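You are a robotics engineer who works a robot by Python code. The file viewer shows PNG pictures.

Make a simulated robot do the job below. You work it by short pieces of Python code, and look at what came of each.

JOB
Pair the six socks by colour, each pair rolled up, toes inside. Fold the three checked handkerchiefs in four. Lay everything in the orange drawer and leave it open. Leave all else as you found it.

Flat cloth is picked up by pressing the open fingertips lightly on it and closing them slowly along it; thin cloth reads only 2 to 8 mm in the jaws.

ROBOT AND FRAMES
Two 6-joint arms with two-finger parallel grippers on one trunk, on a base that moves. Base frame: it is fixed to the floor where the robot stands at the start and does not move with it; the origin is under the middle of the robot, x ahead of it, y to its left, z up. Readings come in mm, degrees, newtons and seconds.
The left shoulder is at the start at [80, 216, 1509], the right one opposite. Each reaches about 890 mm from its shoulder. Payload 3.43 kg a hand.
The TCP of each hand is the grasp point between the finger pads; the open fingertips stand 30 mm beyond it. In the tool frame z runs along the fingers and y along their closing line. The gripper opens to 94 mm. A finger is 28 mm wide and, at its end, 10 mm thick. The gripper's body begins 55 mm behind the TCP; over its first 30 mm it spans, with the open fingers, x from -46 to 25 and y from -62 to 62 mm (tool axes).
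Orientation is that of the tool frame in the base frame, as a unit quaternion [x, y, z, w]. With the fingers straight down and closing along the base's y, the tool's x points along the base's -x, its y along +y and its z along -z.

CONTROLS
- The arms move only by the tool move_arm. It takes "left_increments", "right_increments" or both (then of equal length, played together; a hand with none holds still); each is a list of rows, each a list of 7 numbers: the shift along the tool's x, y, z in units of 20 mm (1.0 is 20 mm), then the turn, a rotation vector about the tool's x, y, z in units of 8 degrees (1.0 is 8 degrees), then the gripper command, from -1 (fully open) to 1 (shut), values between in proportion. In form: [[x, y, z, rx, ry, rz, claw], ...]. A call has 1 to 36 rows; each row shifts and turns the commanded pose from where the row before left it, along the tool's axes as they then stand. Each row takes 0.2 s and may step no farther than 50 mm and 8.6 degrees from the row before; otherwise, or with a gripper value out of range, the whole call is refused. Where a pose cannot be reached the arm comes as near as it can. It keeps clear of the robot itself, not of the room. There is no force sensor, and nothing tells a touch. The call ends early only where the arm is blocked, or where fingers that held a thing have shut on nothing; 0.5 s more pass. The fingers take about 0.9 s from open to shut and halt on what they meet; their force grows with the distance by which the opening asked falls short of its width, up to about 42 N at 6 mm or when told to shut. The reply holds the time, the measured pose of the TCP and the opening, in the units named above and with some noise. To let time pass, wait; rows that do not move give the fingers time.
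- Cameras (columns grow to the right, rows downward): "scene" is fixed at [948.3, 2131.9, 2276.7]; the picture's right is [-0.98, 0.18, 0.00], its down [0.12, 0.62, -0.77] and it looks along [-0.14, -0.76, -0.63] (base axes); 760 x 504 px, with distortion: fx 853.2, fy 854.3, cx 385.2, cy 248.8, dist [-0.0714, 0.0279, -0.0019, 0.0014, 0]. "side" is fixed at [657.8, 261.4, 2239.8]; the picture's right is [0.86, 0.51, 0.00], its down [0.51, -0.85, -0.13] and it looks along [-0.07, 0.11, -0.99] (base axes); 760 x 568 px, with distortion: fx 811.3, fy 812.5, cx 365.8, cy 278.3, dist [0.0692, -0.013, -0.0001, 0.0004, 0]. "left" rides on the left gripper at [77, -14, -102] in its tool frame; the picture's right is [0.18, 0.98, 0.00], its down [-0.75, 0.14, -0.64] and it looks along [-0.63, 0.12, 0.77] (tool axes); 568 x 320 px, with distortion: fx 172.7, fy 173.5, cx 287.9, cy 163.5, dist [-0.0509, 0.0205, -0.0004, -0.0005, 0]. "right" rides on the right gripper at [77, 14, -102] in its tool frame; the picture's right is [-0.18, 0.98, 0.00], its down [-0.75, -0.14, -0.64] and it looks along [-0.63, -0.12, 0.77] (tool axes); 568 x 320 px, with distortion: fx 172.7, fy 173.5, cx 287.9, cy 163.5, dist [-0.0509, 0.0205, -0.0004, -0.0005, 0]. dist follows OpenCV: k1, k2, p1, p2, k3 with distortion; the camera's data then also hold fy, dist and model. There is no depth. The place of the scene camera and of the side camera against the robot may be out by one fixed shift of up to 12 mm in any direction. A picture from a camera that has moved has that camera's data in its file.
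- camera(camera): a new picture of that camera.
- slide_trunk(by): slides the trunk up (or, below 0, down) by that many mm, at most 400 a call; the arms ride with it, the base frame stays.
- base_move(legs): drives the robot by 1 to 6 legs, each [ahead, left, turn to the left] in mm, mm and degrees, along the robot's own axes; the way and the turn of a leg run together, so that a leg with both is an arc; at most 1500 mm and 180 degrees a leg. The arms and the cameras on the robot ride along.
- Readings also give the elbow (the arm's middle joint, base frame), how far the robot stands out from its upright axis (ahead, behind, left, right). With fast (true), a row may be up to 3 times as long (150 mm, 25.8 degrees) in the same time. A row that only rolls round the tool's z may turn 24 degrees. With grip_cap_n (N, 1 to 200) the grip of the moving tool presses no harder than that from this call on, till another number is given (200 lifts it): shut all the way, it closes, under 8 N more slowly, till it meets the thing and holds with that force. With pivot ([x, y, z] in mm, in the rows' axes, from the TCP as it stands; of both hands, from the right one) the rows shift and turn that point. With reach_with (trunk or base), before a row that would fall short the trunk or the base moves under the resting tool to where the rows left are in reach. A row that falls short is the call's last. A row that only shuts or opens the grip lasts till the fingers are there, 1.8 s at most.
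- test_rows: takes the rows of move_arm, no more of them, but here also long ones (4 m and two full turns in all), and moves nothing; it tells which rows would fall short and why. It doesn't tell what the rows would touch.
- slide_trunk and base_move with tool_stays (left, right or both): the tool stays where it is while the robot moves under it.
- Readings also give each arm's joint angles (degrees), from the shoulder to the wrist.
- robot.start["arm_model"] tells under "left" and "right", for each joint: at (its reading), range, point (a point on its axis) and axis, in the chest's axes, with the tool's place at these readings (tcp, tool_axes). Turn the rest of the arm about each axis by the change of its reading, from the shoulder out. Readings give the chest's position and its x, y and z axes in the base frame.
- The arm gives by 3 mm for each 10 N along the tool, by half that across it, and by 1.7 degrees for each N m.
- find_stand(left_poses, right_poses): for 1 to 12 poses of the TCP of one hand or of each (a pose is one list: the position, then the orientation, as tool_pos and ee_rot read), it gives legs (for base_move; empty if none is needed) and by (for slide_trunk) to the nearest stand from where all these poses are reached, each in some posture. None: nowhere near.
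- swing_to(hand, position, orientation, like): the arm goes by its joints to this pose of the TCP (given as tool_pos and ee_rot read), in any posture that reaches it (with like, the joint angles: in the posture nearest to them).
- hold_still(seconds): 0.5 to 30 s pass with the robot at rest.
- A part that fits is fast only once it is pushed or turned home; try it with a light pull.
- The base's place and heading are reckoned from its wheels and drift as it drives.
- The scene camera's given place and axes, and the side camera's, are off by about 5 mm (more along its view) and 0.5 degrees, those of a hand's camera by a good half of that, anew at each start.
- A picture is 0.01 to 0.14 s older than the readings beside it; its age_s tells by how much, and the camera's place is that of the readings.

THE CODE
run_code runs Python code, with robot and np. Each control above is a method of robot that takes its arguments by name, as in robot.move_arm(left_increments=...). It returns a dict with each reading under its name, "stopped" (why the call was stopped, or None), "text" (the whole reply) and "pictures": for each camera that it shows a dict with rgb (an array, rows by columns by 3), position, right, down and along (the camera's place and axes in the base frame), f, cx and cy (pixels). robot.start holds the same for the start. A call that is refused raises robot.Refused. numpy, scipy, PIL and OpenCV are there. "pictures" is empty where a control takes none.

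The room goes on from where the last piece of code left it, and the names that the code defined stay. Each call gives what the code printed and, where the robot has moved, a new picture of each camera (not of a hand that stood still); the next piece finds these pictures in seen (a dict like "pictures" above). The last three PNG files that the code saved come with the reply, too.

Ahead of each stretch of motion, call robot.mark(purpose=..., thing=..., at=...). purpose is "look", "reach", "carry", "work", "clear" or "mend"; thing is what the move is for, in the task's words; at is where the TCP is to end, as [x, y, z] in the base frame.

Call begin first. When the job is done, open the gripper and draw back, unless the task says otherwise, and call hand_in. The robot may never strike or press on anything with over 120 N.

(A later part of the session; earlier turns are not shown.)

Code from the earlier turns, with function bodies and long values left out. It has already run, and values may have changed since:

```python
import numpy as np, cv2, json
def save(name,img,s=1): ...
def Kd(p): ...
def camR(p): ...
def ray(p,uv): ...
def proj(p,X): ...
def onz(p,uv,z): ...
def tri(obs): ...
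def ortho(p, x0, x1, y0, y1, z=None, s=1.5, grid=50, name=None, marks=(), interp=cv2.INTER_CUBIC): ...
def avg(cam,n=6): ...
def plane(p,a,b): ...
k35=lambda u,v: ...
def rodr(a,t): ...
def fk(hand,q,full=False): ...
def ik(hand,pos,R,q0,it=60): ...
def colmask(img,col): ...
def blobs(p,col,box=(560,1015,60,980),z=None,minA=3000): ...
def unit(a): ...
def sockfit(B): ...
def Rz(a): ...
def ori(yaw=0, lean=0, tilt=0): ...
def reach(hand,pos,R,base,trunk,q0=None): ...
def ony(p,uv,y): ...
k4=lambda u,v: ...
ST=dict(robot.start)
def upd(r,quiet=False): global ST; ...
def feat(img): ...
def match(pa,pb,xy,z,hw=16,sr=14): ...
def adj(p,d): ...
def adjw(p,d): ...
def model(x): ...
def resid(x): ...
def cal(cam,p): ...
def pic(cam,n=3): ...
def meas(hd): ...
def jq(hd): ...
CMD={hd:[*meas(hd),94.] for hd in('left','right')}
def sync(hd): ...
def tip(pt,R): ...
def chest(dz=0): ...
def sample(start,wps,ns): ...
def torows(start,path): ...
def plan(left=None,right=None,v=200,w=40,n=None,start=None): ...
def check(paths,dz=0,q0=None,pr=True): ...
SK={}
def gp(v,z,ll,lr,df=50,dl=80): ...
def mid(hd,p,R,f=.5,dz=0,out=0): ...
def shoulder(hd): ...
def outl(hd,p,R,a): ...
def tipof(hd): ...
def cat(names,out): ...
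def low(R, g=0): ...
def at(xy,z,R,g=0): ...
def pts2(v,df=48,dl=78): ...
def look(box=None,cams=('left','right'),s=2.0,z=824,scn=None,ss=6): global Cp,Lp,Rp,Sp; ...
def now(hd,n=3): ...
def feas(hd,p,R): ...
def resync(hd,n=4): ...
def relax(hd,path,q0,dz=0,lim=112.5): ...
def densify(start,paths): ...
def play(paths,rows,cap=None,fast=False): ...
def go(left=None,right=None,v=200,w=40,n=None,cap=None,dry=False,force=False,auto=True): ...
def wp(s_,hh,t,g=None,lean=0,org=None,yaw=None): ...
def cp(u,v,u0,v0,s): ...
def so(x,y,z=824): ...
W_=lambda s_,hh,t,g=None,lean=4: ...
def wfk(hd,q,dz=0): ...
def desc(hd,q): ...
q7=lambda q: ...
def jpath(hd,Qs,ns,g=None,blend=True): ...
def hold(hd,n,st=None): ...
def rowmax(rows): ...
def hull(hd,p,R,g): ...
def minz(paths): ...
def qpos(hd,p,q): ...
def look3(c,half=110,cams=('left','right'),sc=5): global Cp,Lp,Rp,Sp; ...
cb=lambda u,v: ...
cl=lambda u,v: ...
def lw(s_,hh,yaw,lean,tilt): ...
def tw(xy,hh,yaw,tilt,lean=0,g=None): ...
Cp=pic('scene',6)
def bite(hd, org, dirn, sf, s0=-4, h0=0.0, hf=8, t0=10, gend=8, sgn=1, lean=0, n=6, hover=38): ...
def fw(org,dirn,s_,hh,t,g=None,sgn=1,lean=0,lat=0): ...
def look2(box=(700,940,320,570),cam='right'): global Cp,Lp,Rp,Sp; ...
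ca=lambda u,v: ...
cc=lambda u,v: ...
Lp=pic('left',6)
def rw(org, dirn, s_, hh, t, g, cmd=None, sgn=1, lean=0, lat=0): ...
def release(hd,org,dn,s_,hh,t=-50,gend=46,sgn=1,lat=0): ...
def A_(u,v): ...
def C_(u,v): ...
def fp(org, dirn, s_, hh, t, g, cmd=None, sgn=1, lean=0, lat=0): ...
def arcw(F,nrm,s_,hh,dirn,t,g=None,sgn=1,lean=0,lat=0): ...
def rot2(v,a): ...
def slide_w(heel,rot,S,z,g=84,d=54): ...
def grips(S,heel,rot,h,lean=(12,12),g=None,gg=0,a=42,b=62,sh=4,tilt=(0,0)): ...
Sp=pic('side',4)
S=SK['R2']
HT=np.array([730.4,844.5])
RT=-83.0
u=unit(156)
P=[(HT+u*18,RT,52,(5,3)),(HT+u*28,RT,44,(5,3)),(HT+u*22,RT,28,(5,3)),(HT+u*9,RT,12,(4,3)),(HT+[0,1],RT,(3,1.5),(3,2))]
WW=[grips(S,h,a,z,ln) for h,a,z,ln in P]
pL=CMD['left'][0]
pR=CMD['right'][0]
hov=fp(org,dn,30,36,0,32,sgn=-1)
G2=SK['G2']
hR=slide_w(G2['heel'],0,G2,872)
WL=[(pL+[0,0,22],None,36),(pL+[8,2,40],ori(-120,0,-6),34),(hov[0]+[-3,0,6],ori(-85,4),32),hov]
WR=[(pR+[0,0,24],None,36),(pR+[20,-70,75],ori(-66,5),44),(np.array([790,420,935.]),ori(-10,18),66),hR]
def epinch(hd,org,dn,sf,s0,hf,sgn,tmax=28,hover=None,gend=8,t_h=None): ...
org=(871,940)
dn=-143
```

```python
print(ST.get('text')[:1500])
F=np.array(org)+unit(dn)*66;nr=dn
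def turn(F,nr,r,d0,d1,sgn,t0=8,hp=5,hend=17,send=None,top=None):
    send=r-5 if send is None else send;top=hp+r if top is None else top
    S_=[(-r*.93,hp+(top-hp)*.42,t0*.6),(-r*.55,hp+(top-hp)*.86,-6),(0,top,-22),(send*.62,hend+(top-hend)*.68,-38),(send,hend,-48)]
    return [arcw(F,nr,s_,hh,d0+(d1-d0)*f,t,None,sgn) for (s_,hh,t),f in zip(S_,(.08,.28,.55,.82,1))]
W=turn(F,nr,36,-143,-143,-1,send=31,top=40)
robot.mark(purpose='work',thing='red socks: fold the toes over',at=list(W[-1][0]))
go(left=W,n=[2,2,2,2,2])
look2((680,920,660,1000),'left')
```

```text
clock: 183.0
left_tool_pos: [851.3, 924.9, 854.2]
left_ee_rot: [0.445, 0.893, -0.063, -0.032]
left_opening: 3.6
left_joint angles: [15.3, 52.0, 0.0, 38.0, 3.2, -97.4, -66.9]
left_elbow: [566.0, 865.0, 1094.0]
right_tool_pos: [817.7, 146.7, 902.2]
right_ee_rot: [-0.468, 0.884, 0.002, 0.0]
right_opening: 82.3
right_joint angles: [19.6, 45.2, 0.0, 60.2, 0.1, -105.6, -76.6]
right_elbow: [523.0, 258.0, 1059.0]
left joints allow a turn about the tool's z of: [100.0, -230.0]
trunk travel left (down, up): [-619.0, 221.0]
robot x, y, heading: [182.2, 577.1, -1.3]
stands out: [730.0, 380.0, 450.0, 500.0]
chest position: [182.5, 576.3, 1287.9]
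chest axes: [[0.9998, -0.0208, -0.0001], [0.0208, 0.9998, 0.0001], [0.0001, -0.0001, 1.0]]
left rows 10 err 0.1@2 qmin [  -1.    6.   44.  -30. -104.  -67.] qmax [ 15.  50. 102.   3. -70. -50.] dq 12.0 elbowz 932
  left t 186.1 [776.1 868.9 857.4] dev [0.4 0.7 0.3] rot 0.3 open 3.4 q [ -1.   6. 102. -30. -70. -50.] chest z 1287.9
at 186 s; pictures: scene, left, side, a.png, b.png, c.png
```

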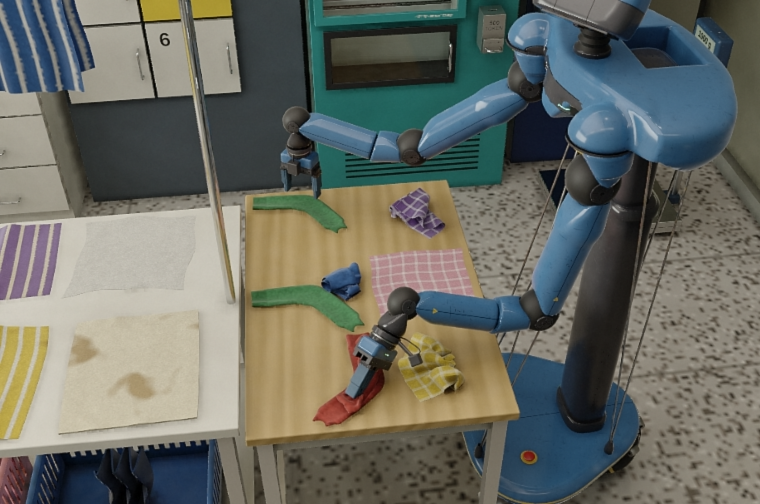

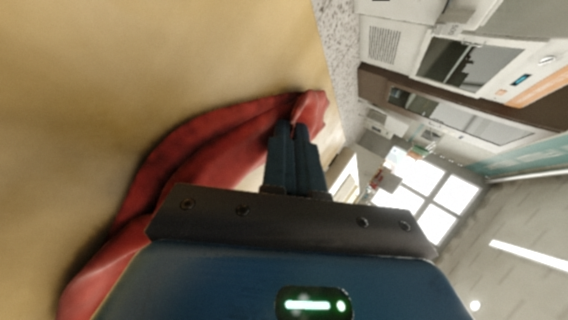

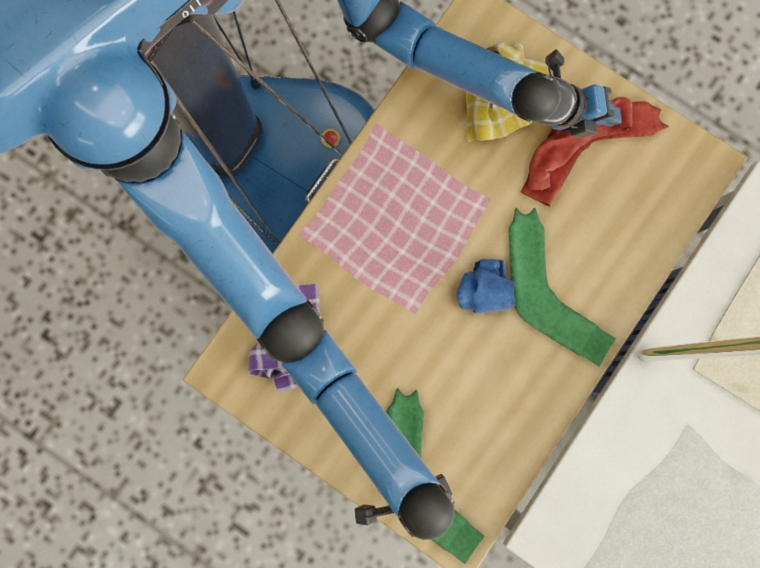

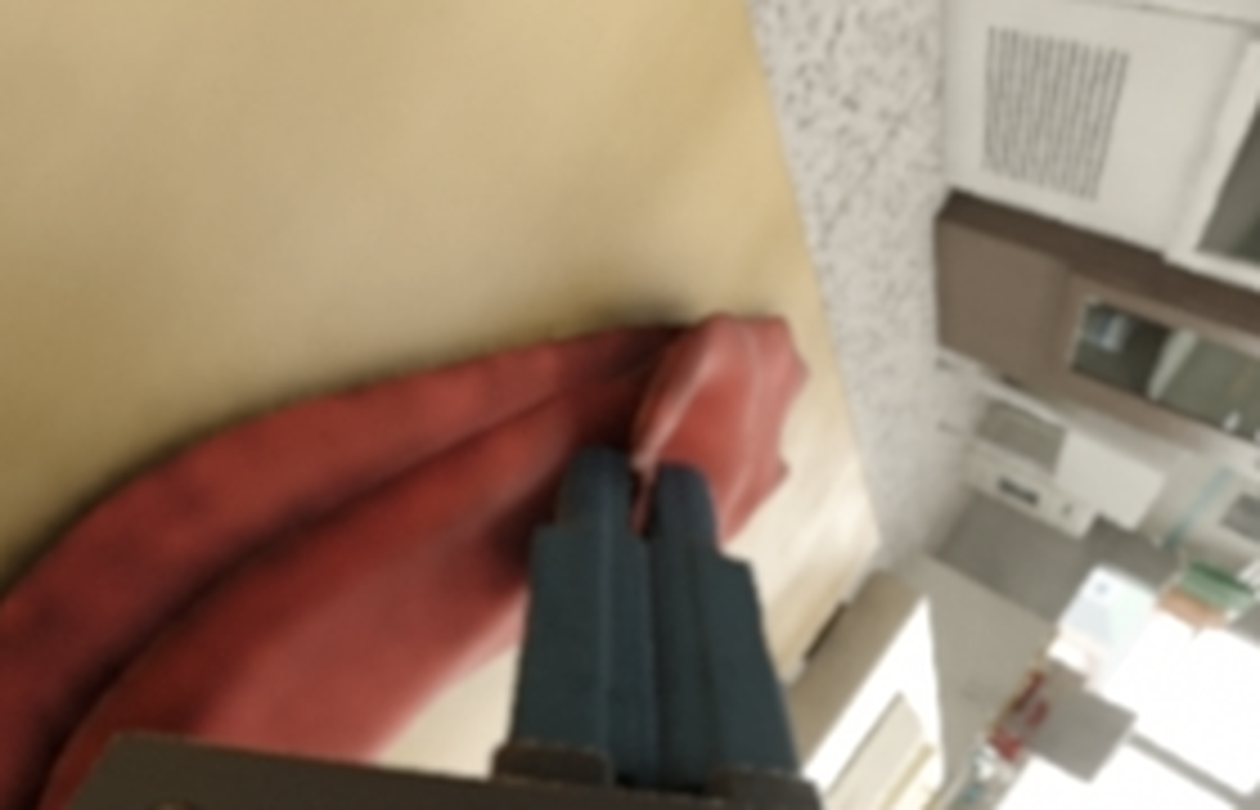

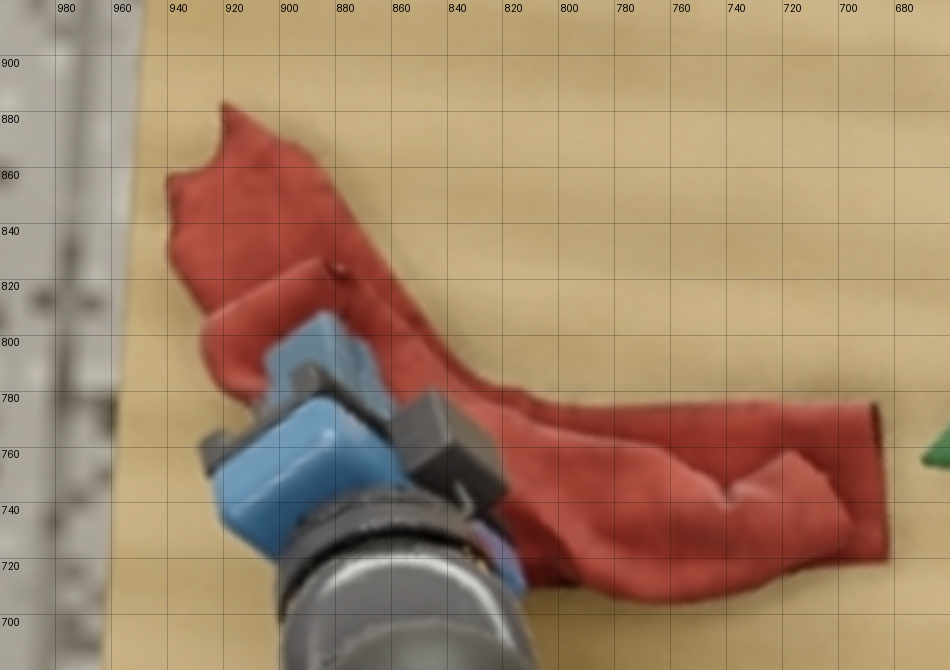

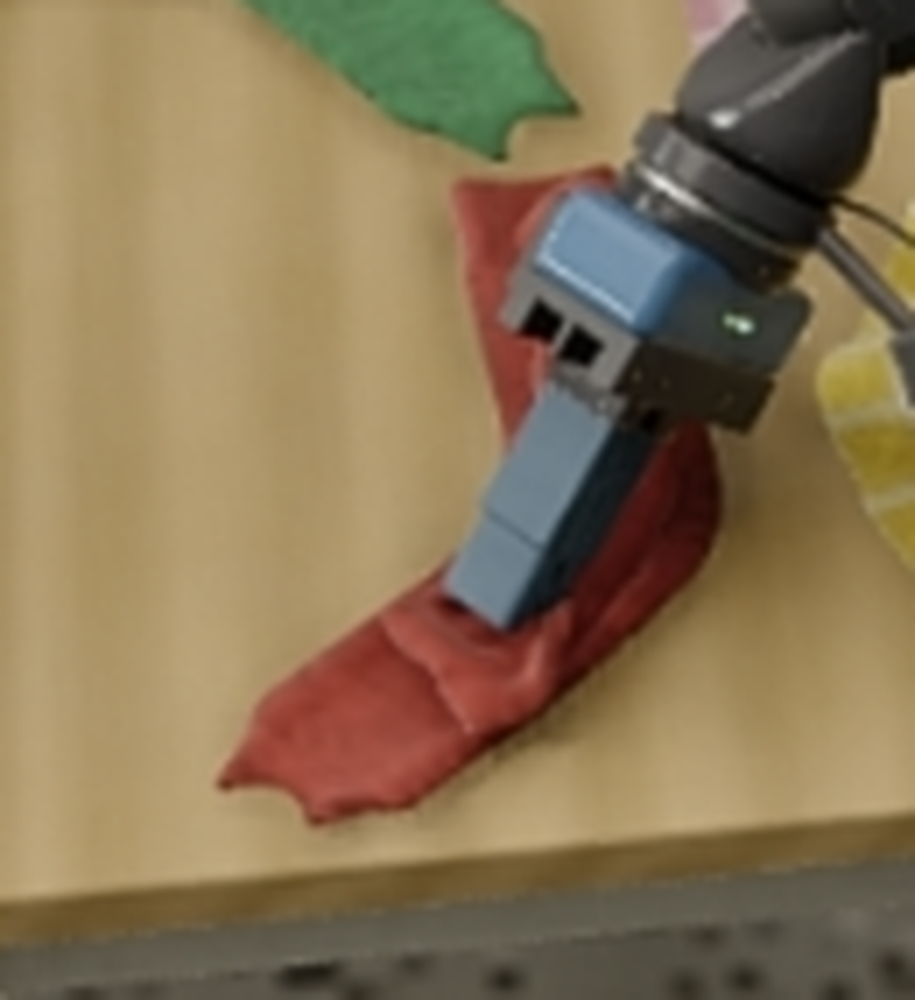

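```python
E=F+unit(nr)*31;de=-143
org2=(873,932);dn2=-147
hov=fp(org2,dn2,42,30,0,28,sgn=-1)
W=[fp(E,de,3,15,-48,14,17,sgn=-1),fp(E,de,12,17,-46,22,24,sgn=-1),fp(E,de,18,28,-38,28,sgn=-1),fp(E,de,-10,42,-16,28,sgn=-1),hov]
robot.mark(purpose='mend',thing='red socks: the lower toe was missed',at=list(hov[0]))
go(left=W,n=[2,1,1,3,3])
look2((700,920,720,1000),'left')
```

```text
left rows 10 err 0.0@3 qmin [  -1.    6.   58.  -30. -103.  -69.] qmax [ 13.  44. 105.   0. -70. -51.] dq 12.0 elbowz 932
  left t 188.7 [848.7 917.6 880.3] dev [-0.8  0.8  0.3] rot 0.1 open 27.4 q [  14.   44.   59.    0. -103.  -69.] chest z 1287.9
at 189 s; pictures: scene, left, side, a.png, b.png, c.png
```

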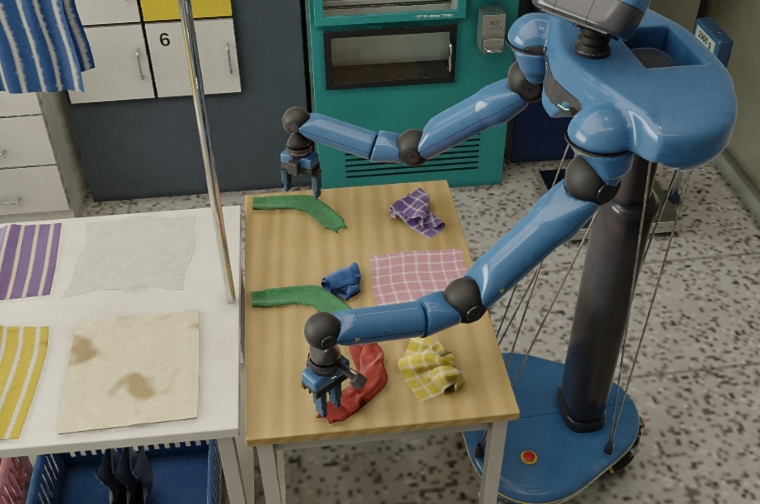

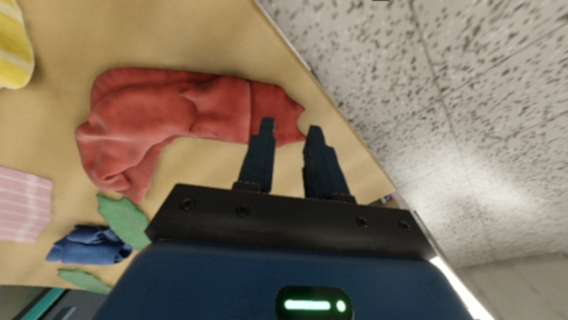

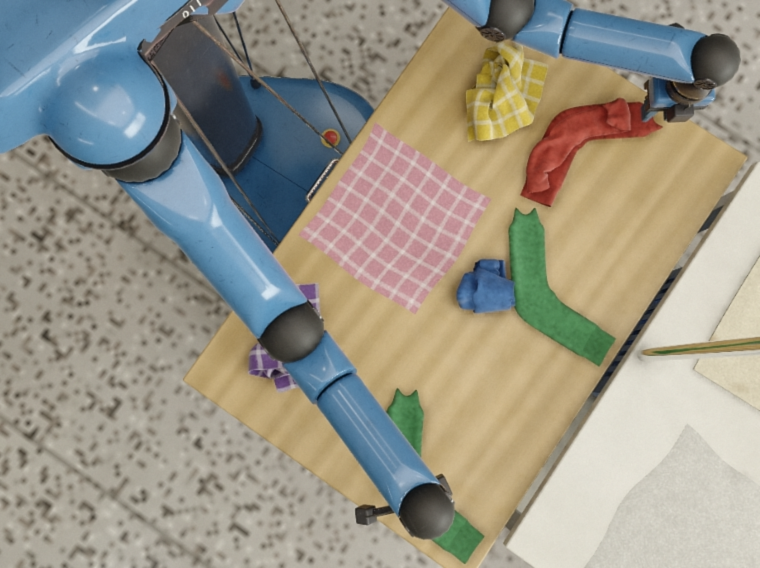

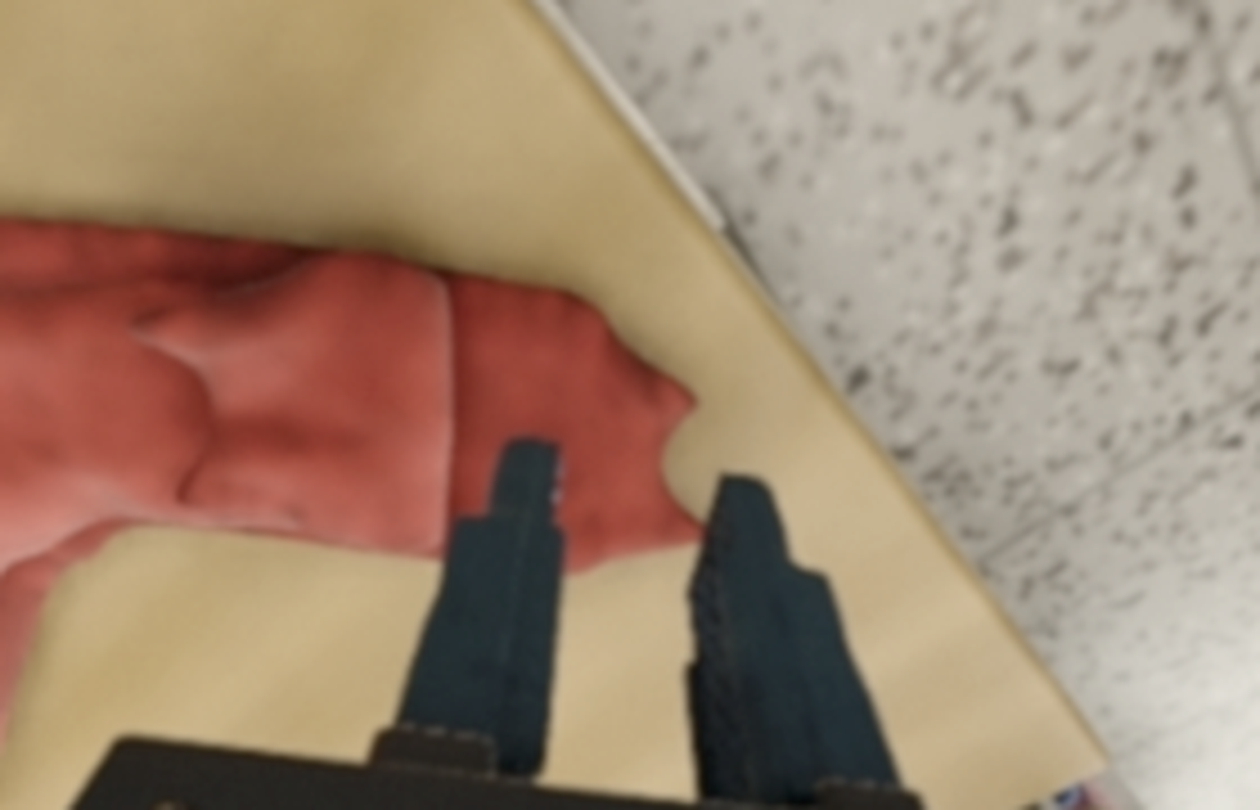

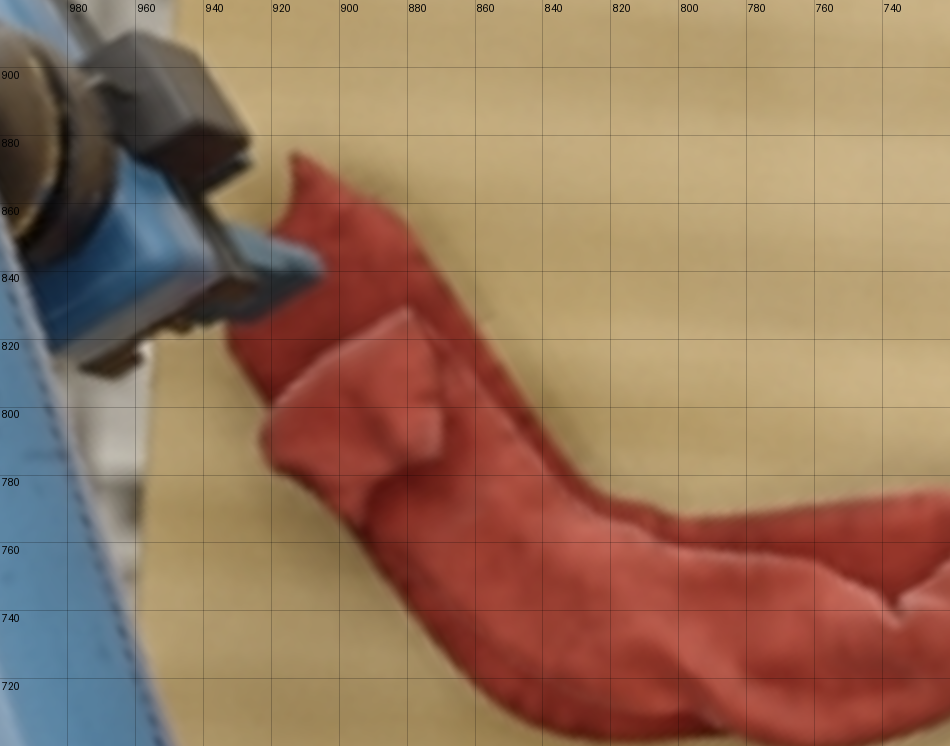

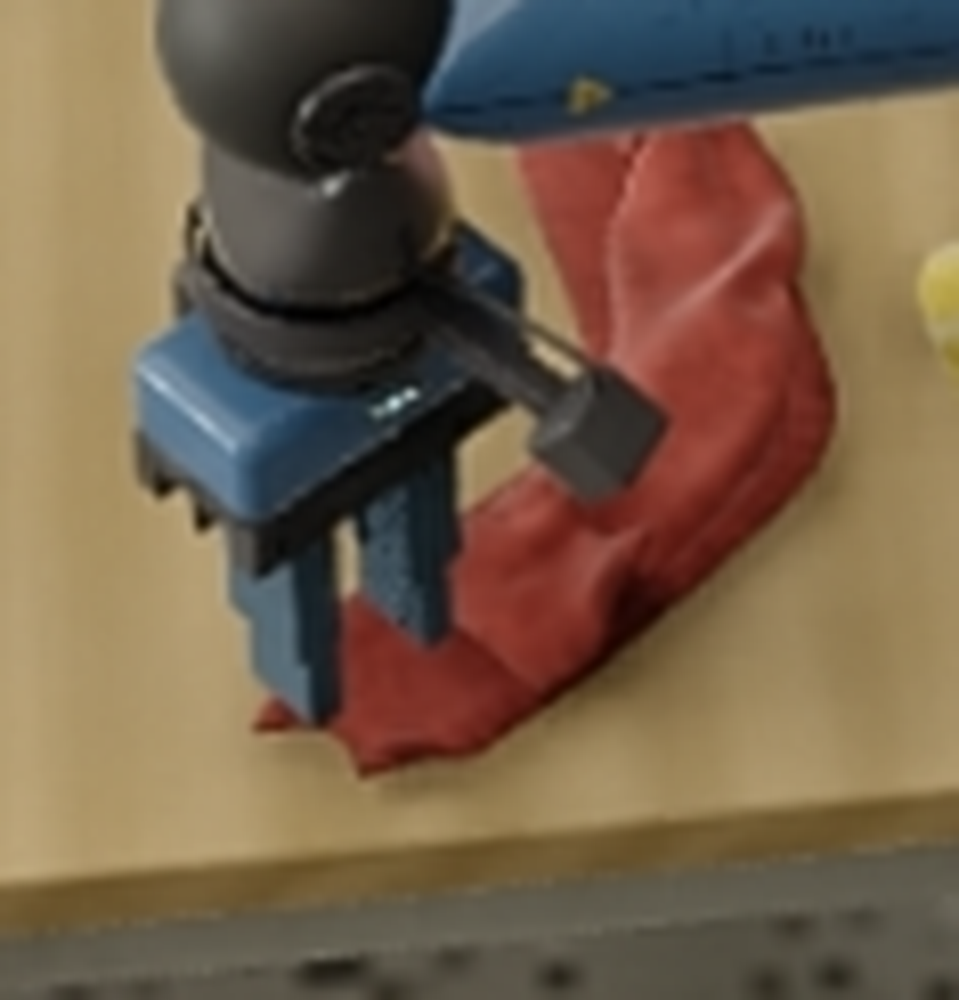

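```python
org2=(864,927);dn2=-145
def sl(p,org,dn): d=np.array(p[:2])-org;return round(float(d@unit(dn)),1),round(float(d@unit(dn+90)),1)
for nm,uv,z in[('ear L',(696,402),822),('notch',(663,465),822),('ear R',(705,540),822),('sh L',(585,293),822),('sh R',(575,573),822),('loop L',(447,280),830),('loop M',(452,420),830),('loop R',(443,555),828),('top ear L',(130,325),835),('top notch',(213,420),835),('top ear R',(180,495),835),('edge L',(0,218),822),('edge R',(130,527),822)]:
    p=onz(Lp,A_(*uv),z);print(nm,p,sl(p,org2,dn2))
```

```text
ear L [852.1 936.  822. ] (4.6, -14.2)
notch [857.3 921.1 822. ] (8.8, 1.0)
ear R [878.3 914.4 822. ] (-4.5, 18.5)
sh L [820.8 936.2 822. ] (30.2, -32.3)
sh R [862.2 886.3 822. ] (24.8, 32.3)
loop L [799.8 922.6 830. ] (55.1, -33.2)
loop M [816.2 901.5 830. ] (53.8, -6.5)
loop R [834.2 872.4 828. ] (55.7, 27.6)
top ear L [761.8 878.6 835. ] (111.5, -19.0)
top notch [781.1 871.8 835. ] (99.5, -2.3)
top ear R [783.3 851.4 835. ] (109.5, 15.7)
edge L [733.5 872.8 822. ] (137.9, -30.4)
edge R [777.  824.1 822. ] (130.3, 34.4)
at 189 s; pictures: none, as the robot has not moved
```

```python
org2=np.array(org2)+unit(dn2+90)*1
robot.mark(purpose='mend',thing='red socks: pinch the lower toe',at=list(fp(org2,dn2,39,0,0,27,sgn=-1)[0]))
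go(left=[fp(org2,dn2,39,0,0,27,sgn=-1)],v=80)
go(left=[fp(org2,dn2,39,0,2,19,sgn=-1),fp(org2,dn2,39,.2,4,11,9,sgn=-1),fp(org2,dn2,39,.6,6,3,0,sgn=-1),fp(org2,dn2,39,.8,8,3,0,sgn=-1)],n=[1,1,1,1])
print(ST['left_opening'])
if ST['left_opening']>2:
    W=[fw(org2,dn2,s_,hh,t,None,-1) for s_,hh,t in[(41,17,4),(51,31,-8),(65,37,-22),(80,33,-37),(91,21,-48)]]
    robot.mark(purpose='work',thing='red socks: fold the lower toe over',at=list(W[-1][0]))
    go(left=W,n=[2,2,2,2,2])
look2((700,920,720,1000),'left')
```

```text
left rows 2 err 0.2@0 qmin [  13.   42.   57.    0. -101.  -68.] qmax [ 13.  43.  58.   0. -99. -67.] dq 2.0 elbowz 1044
  left t 189.8 [843.5 912.4 852.9] dev [-0.2  0.8  2.9] rot 0.1 open 17.6 q [ 13.  42.  57.   0. -99. -67.] chest z 1287.9
left rows 4 err 0.2@0 qmin [  13.   43.   47.    1. -102.  -67.] qmax [  14.   47.   55.    3. -100.  -67.] dq 4.0 elbowz 1049
  left t 191.5 [837.6 907.6 853.4] dev [0.3 0.5 3.1] rot 0.4 open 3.0 q [  14.   47.   48.    3. -102.  -67.] chest z 1287.9
3.0
left rows 10 err 0.0@2 qmin [  -1.    5.   53.  -29. -105.  -67.] qmax [ 14.  45. 104.   2. -70. -52.] dq 11.0 elbowz 930
  left t 194.2 [771.8 861.5 862.1] dev [0.  0.3 1. ] rot 0.2 open 2.7 q [ -1.   5. 104. -29. -70. -52.] chest z 1287.9
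at 196 s; pictures: scene, left, side, a.png, b.png, c.png
```

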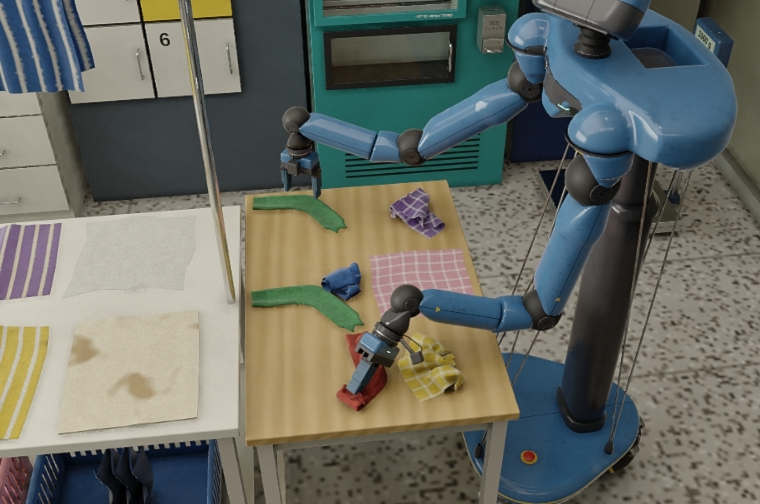

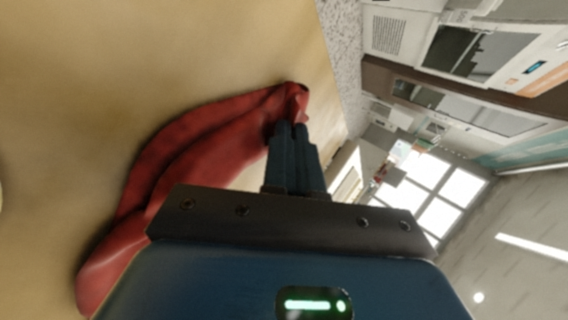

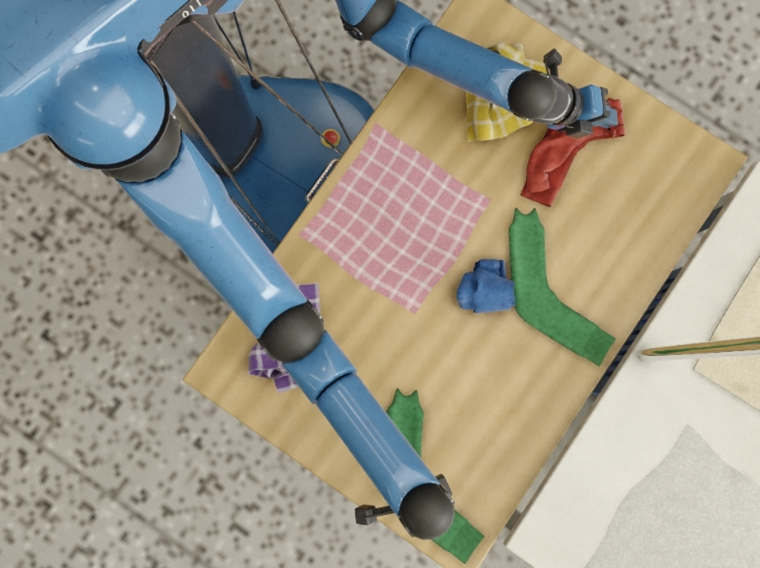

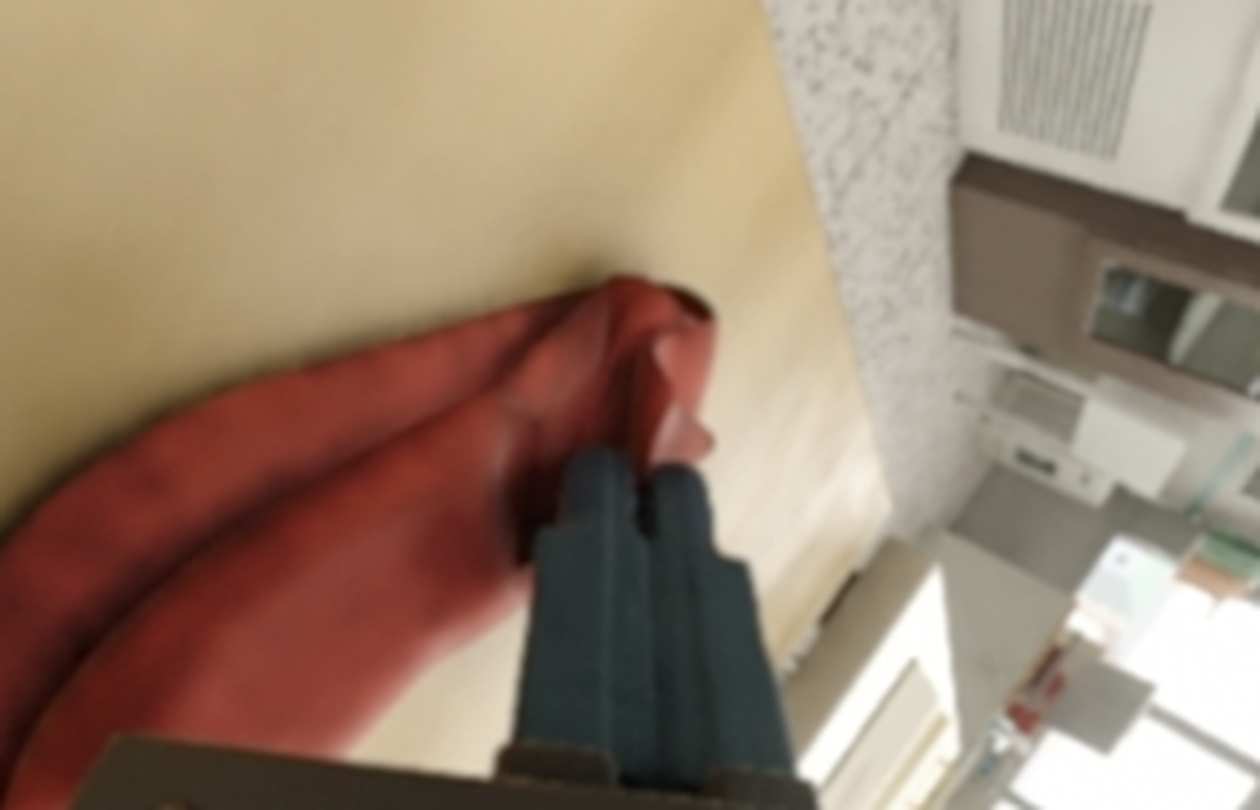

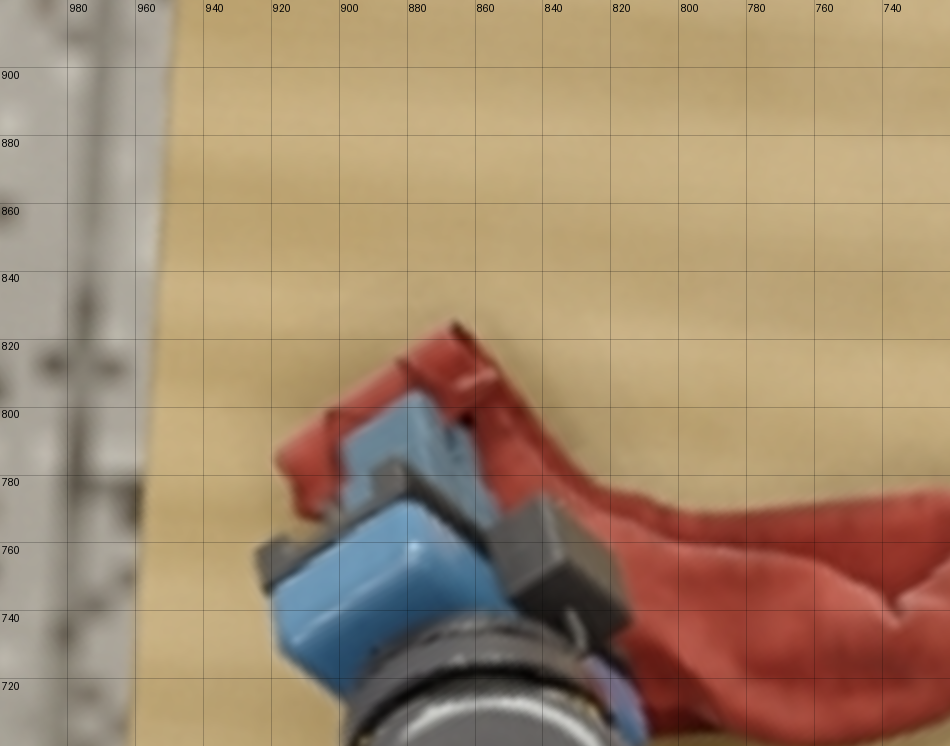

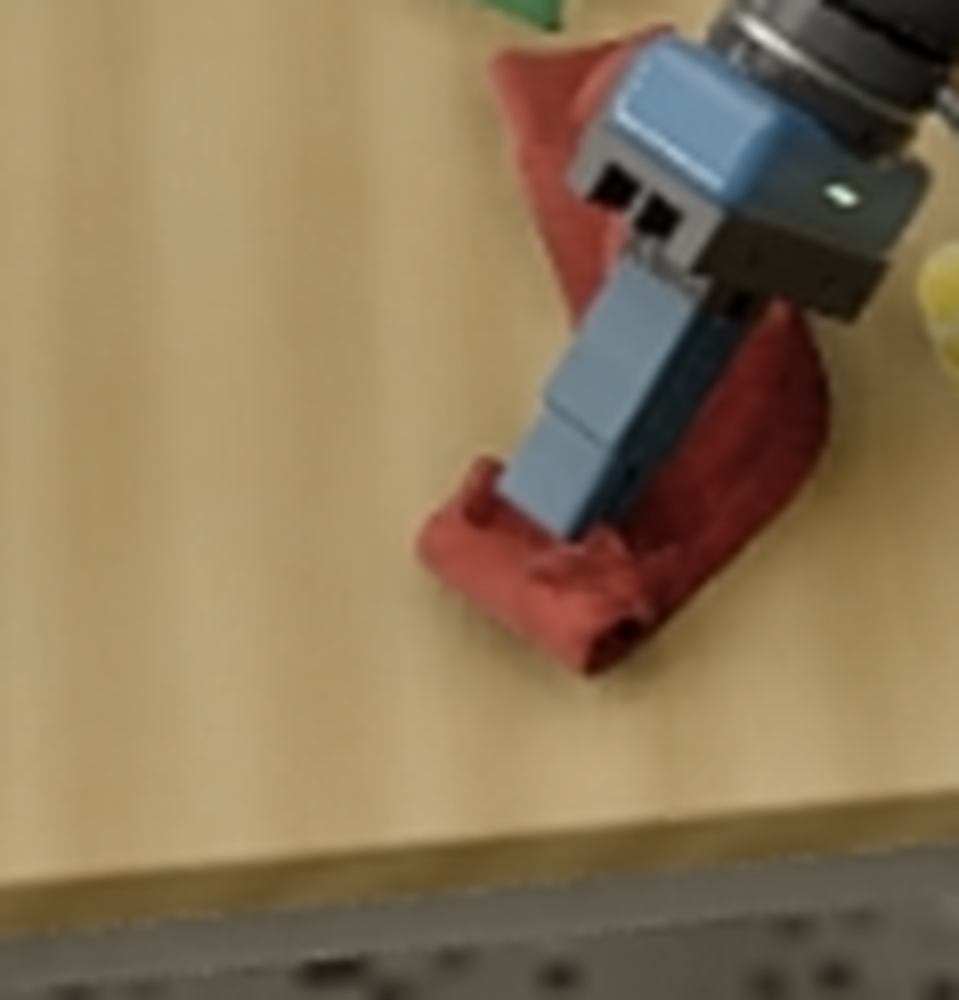

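```python
W=[rw(org2,dn2,88,22,-41,12,15,-1),rw(org2,dn2,86,20,-26,24,27,-1),rw(org2,dn2,83,15,-8,33,34,-1),rw(org2,dn2,81,9.5,3,34,34,-1),
   rw(org2,dn2,79,20,5,34,34,-1),fp(org2,dn2,97,28,8,34,sgn=-1)]
robot.mark(purpose='work',thing='red socks: press the toe fold',at=list(W[-1][0]))
go(left=W,n=[2,2,2,2,1,2])
look2((700,920,720,1000),'left')
```

```text
left extra lean max 3.0 end 3.0
left rows 12 err 0.2@9 qmin [  -0.    6.   72.  -26. -112.  -65.] qmax [ 12.  36. 104.   4. -74. -54.] dq 8.0 elbowz 932
  left t 198.4 [800.7 882.7 875.9] dev [-0.1  0.4  0.4] rot 0.2 open 34.4 q [  12.   36.   72.    4. -112.  -65.] chest z 1287.9
at 199 s; pictures: scene, left, side, a.png, b.png, c.png
```

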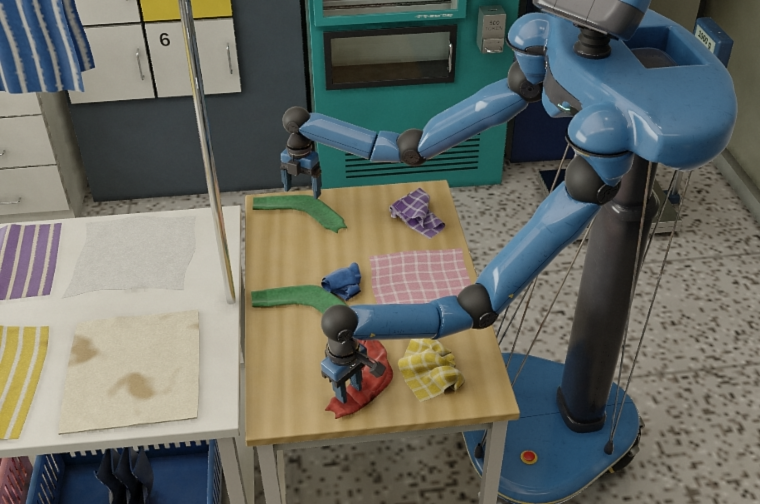

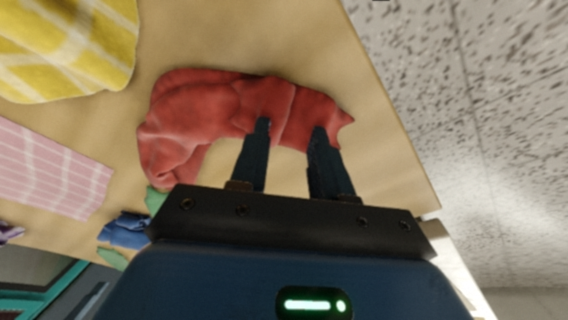

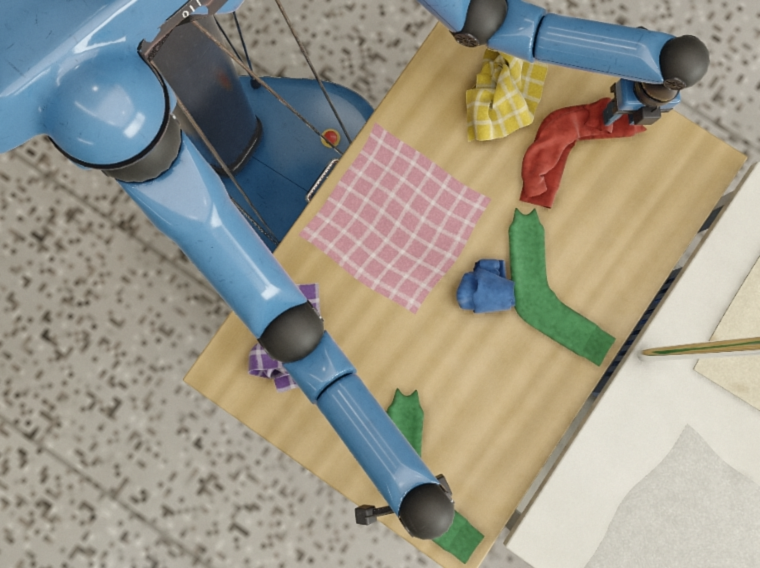

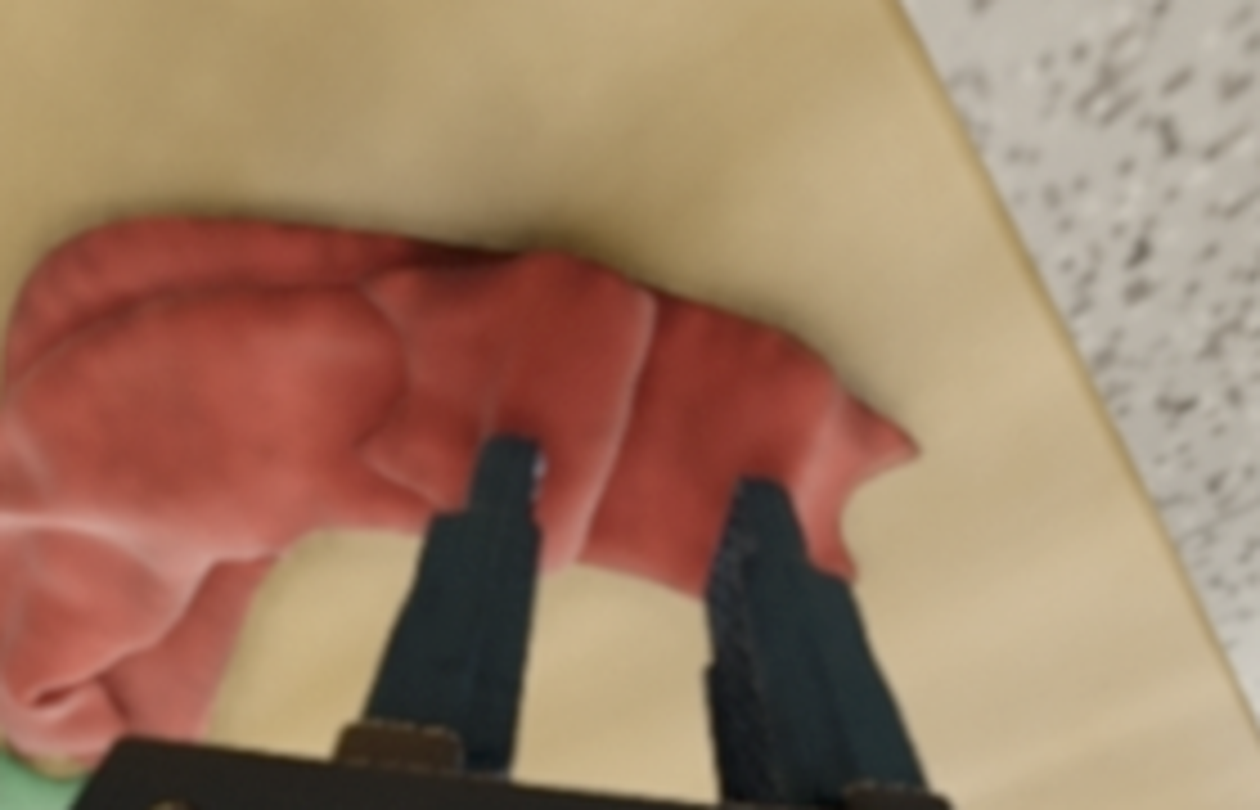

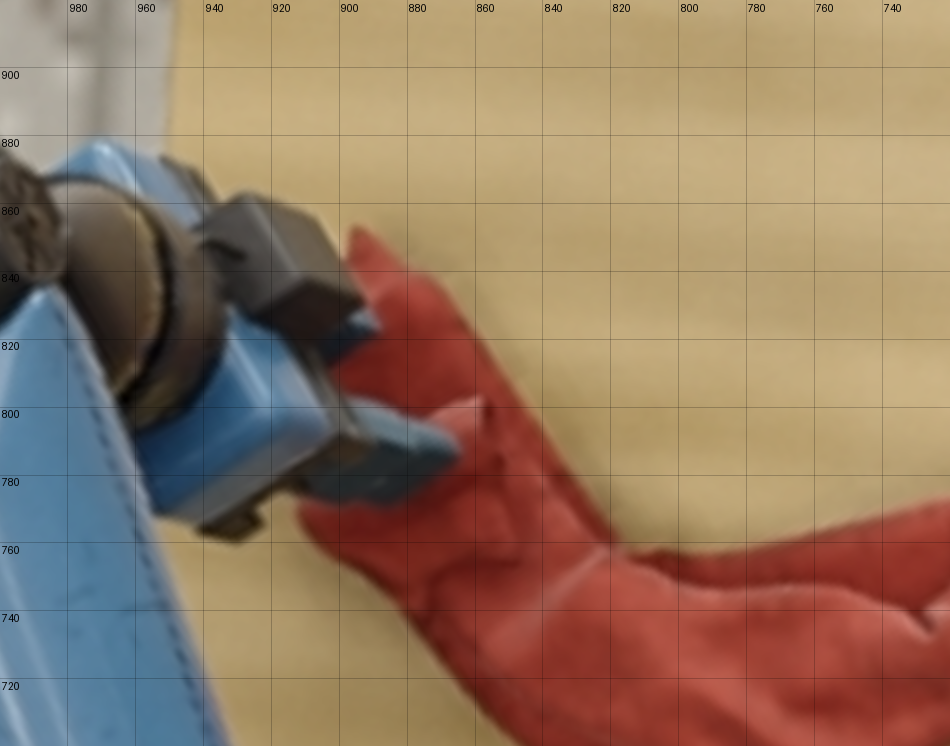

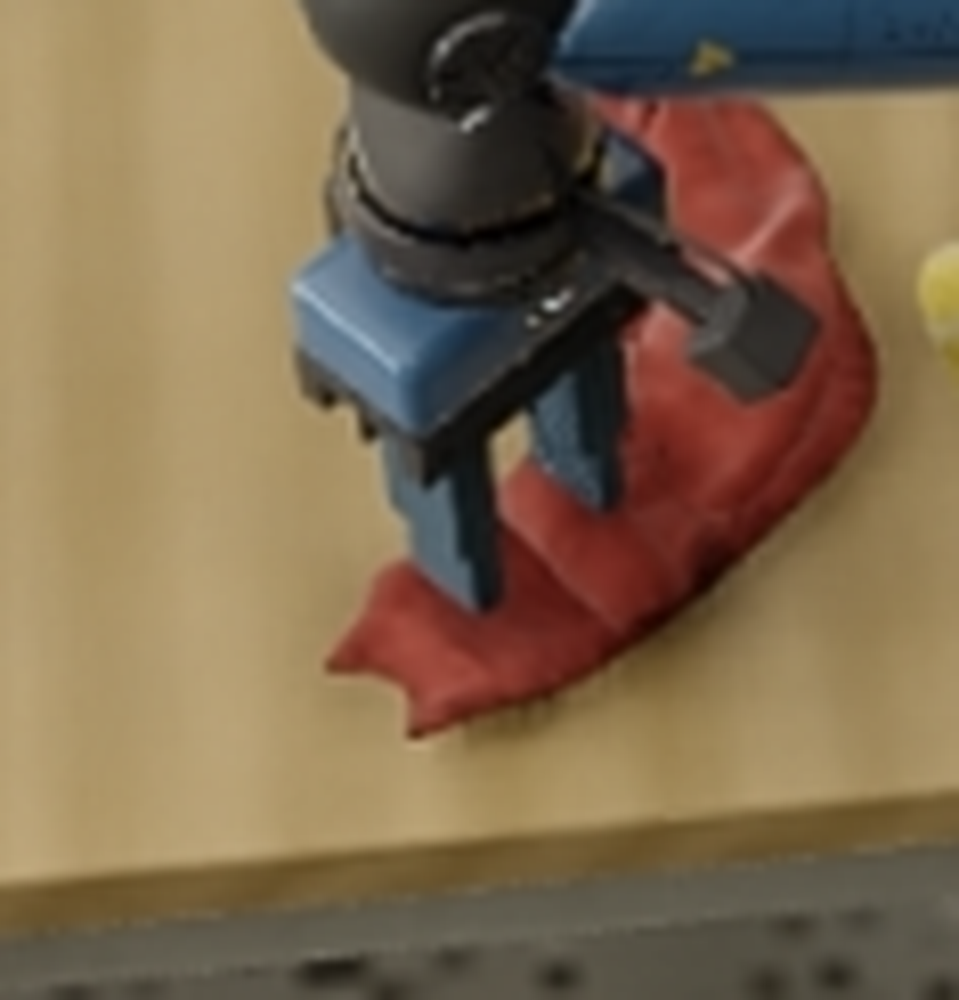

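```python
org3=(841,908);dn3=-145
for nm,uv,z in[('ear L',(918,452),828),('notch',(843,510),830),('ear R',(857,580),828),('sh L',(800,335),824),('sh R',(700,597),823),('loop L',(653,295),830),('loop M',(628,420),830),('loop R',(578,560),828),('top ear L',(365,288),832),('top notch',(408,380),832),('top ear R',(358,452),832),('edge L',(180,216),822),('edge R',(320,528),822)]:
    p=onz(Lp,A_(*uv),z);print(nm,p,sl(p,org3,dn3))
print(tri([(Lp,A_(918,452)),(Cp,C_(412,737))]))
ortho(Sp,660,900,660,960,z=826,s=3,grid=20,name='b.png')
```

```text
ear L [833.3 926.4 828. ] (-4.2, -19.5)
notch [833.3 908.4 830. ] (6.0, -4.7)
ear R [851.3 900.1 828. ] (-3.9, 12.4)
sh L [800.6 922.4 824. ] (24.8, -34.9)
sh R [834.7 868.  823. ] (28.1, 29.2)
loop L [775.7 908.5 830. ] (53.2, -37.9)
loop M [789.4 888.9 830. ] (53.3, -14.0)
loop R [806.1 856.4 828. ] (58.2, 22.3)
top ear L [738.9 872.2 832. ] (104.2, -29.2)
top notch [754.4 864.  832. ] (96.2, -13.7)
top ear R [756.  843.6 832. ] (106.6, 4.0)
edge L [705.9 852.3 822. ] (142.6, -31.9)
edge R [760.9 812.6 822. ] (120.3, 32.2)
(array([835.9, 926.4, 821.6]), [np.float64(1.1), np.float64(1.1)])
at 199 s; pictures: b.png
```

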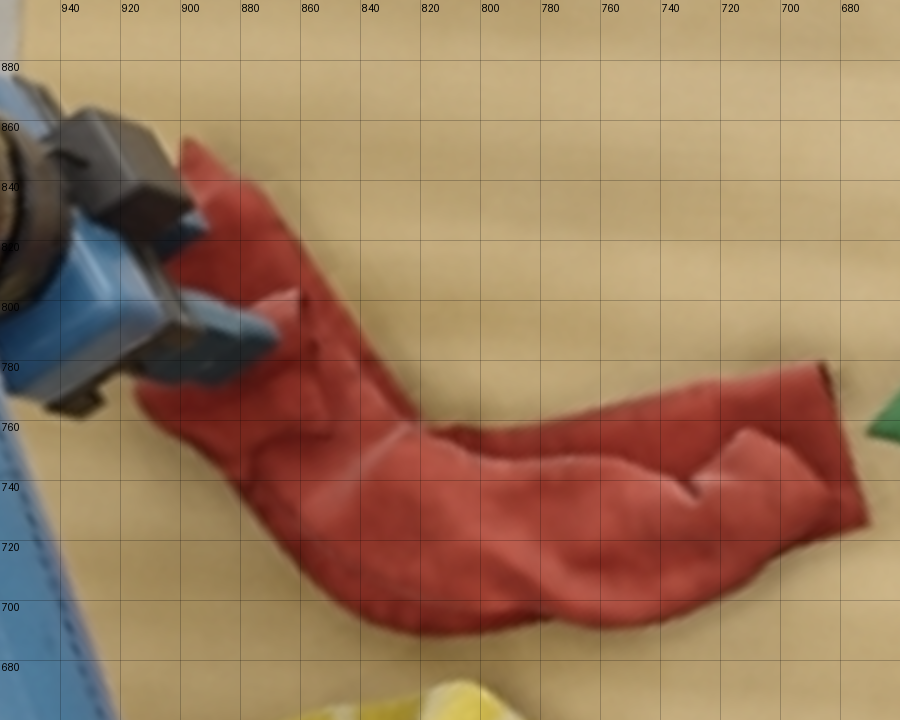

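```python
org3=np.array([842.4,913.9]);dn3=-143
def rpinch(hd,org,dn,sf,g,h,sgn,t1=8):
    go(**{hd:[fp(org,dn,sf,h,t1*.25,g*.68,sgn=sgn),fp(org,dn,sf,h+.2,t1*.5,g*.36,g*.3,sgn=sgn),fp(org,dn,sf,h+.6,t1*.75,3,0,sgn=sgn),fp(org,dn,sf,h+.8,t1,3,0,sgn=sgn)]},n=[1,1,1,1])
robot.mark(purpose='mend',thing='red socks: pinch the lower toe again',at=list(fp(org3,dn3,39,0,0,28,sgn=-1)[0]))
go(left=[fp(org3,dn3,44,27,2,28,sgn=-1),fp(org3,dn3,39,14,0,28,sgn=-1),fp(org3,dn3,39,0,0,28,sgn=-1)],n=[2,1,2])
rpinch('left',org3,dn3,39,28,0,-1)
if ST['left_opening']>2:
    W=[fw(org3,dn3,s_,hh,t,None,-1) for s_,hh,t in[(43,30,6),(68,62,-6),(108,76,-24),(148,60,-40),(171,25,-48)]]
    robot.mark(purpose='work',thing='red socks: long fold over the core',at=list(W[-1][0]))
    go(left=W,n=[2,2,3,3,3])
look2((660,900,680,960),'left')
```

```text
left rows 5 err 0.3@1 qmin [  12.   37.   66.    0. -111.  -64.] qmax [  12.   38.   71.    2. -103.  -64.] dq 3.0 elbowz 1021
  left t 200.0 [822.4 899.7 853. ] dev [-0.   0.8  3. ] rot 0.2 open 27.4 q [  12.   37.   66.   -0. -103.  -64.] chest z 1288.0
left rows 4 err 0.3@3 qmin [  12.   38.   58.    1. -107.  -64.] qmax [  13.   41.   64.    4. -104.  -64.] dq 3.0 elbowz 1025
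  left t 201.4 [816.  895.2 853.3] dev [0.2 1.4 3. ] rot 0.3 open 3.1 q [  13.   41.   59.    4. -107.  -64.] chest z 1287.9
left extra lean max 3.0 end 0.0
left rows 14 err 0.2@0 qmin [ -14.   -6.   62.  -37. -112.  -64.] qmax [ 13.  40. 119.   3. -79. -41.] dq 13.0 elbowz 924
  left t 204.7 [687.6 797.8 865.2] dev [-0.4  0.2  0.1] rot 0.2 open 3.0 q [-14.  -6. 117. -37. -79. -41.] chest z 1287.9
at 205 s; pictures: scene, left, side, a.png, b.png, c.png
```

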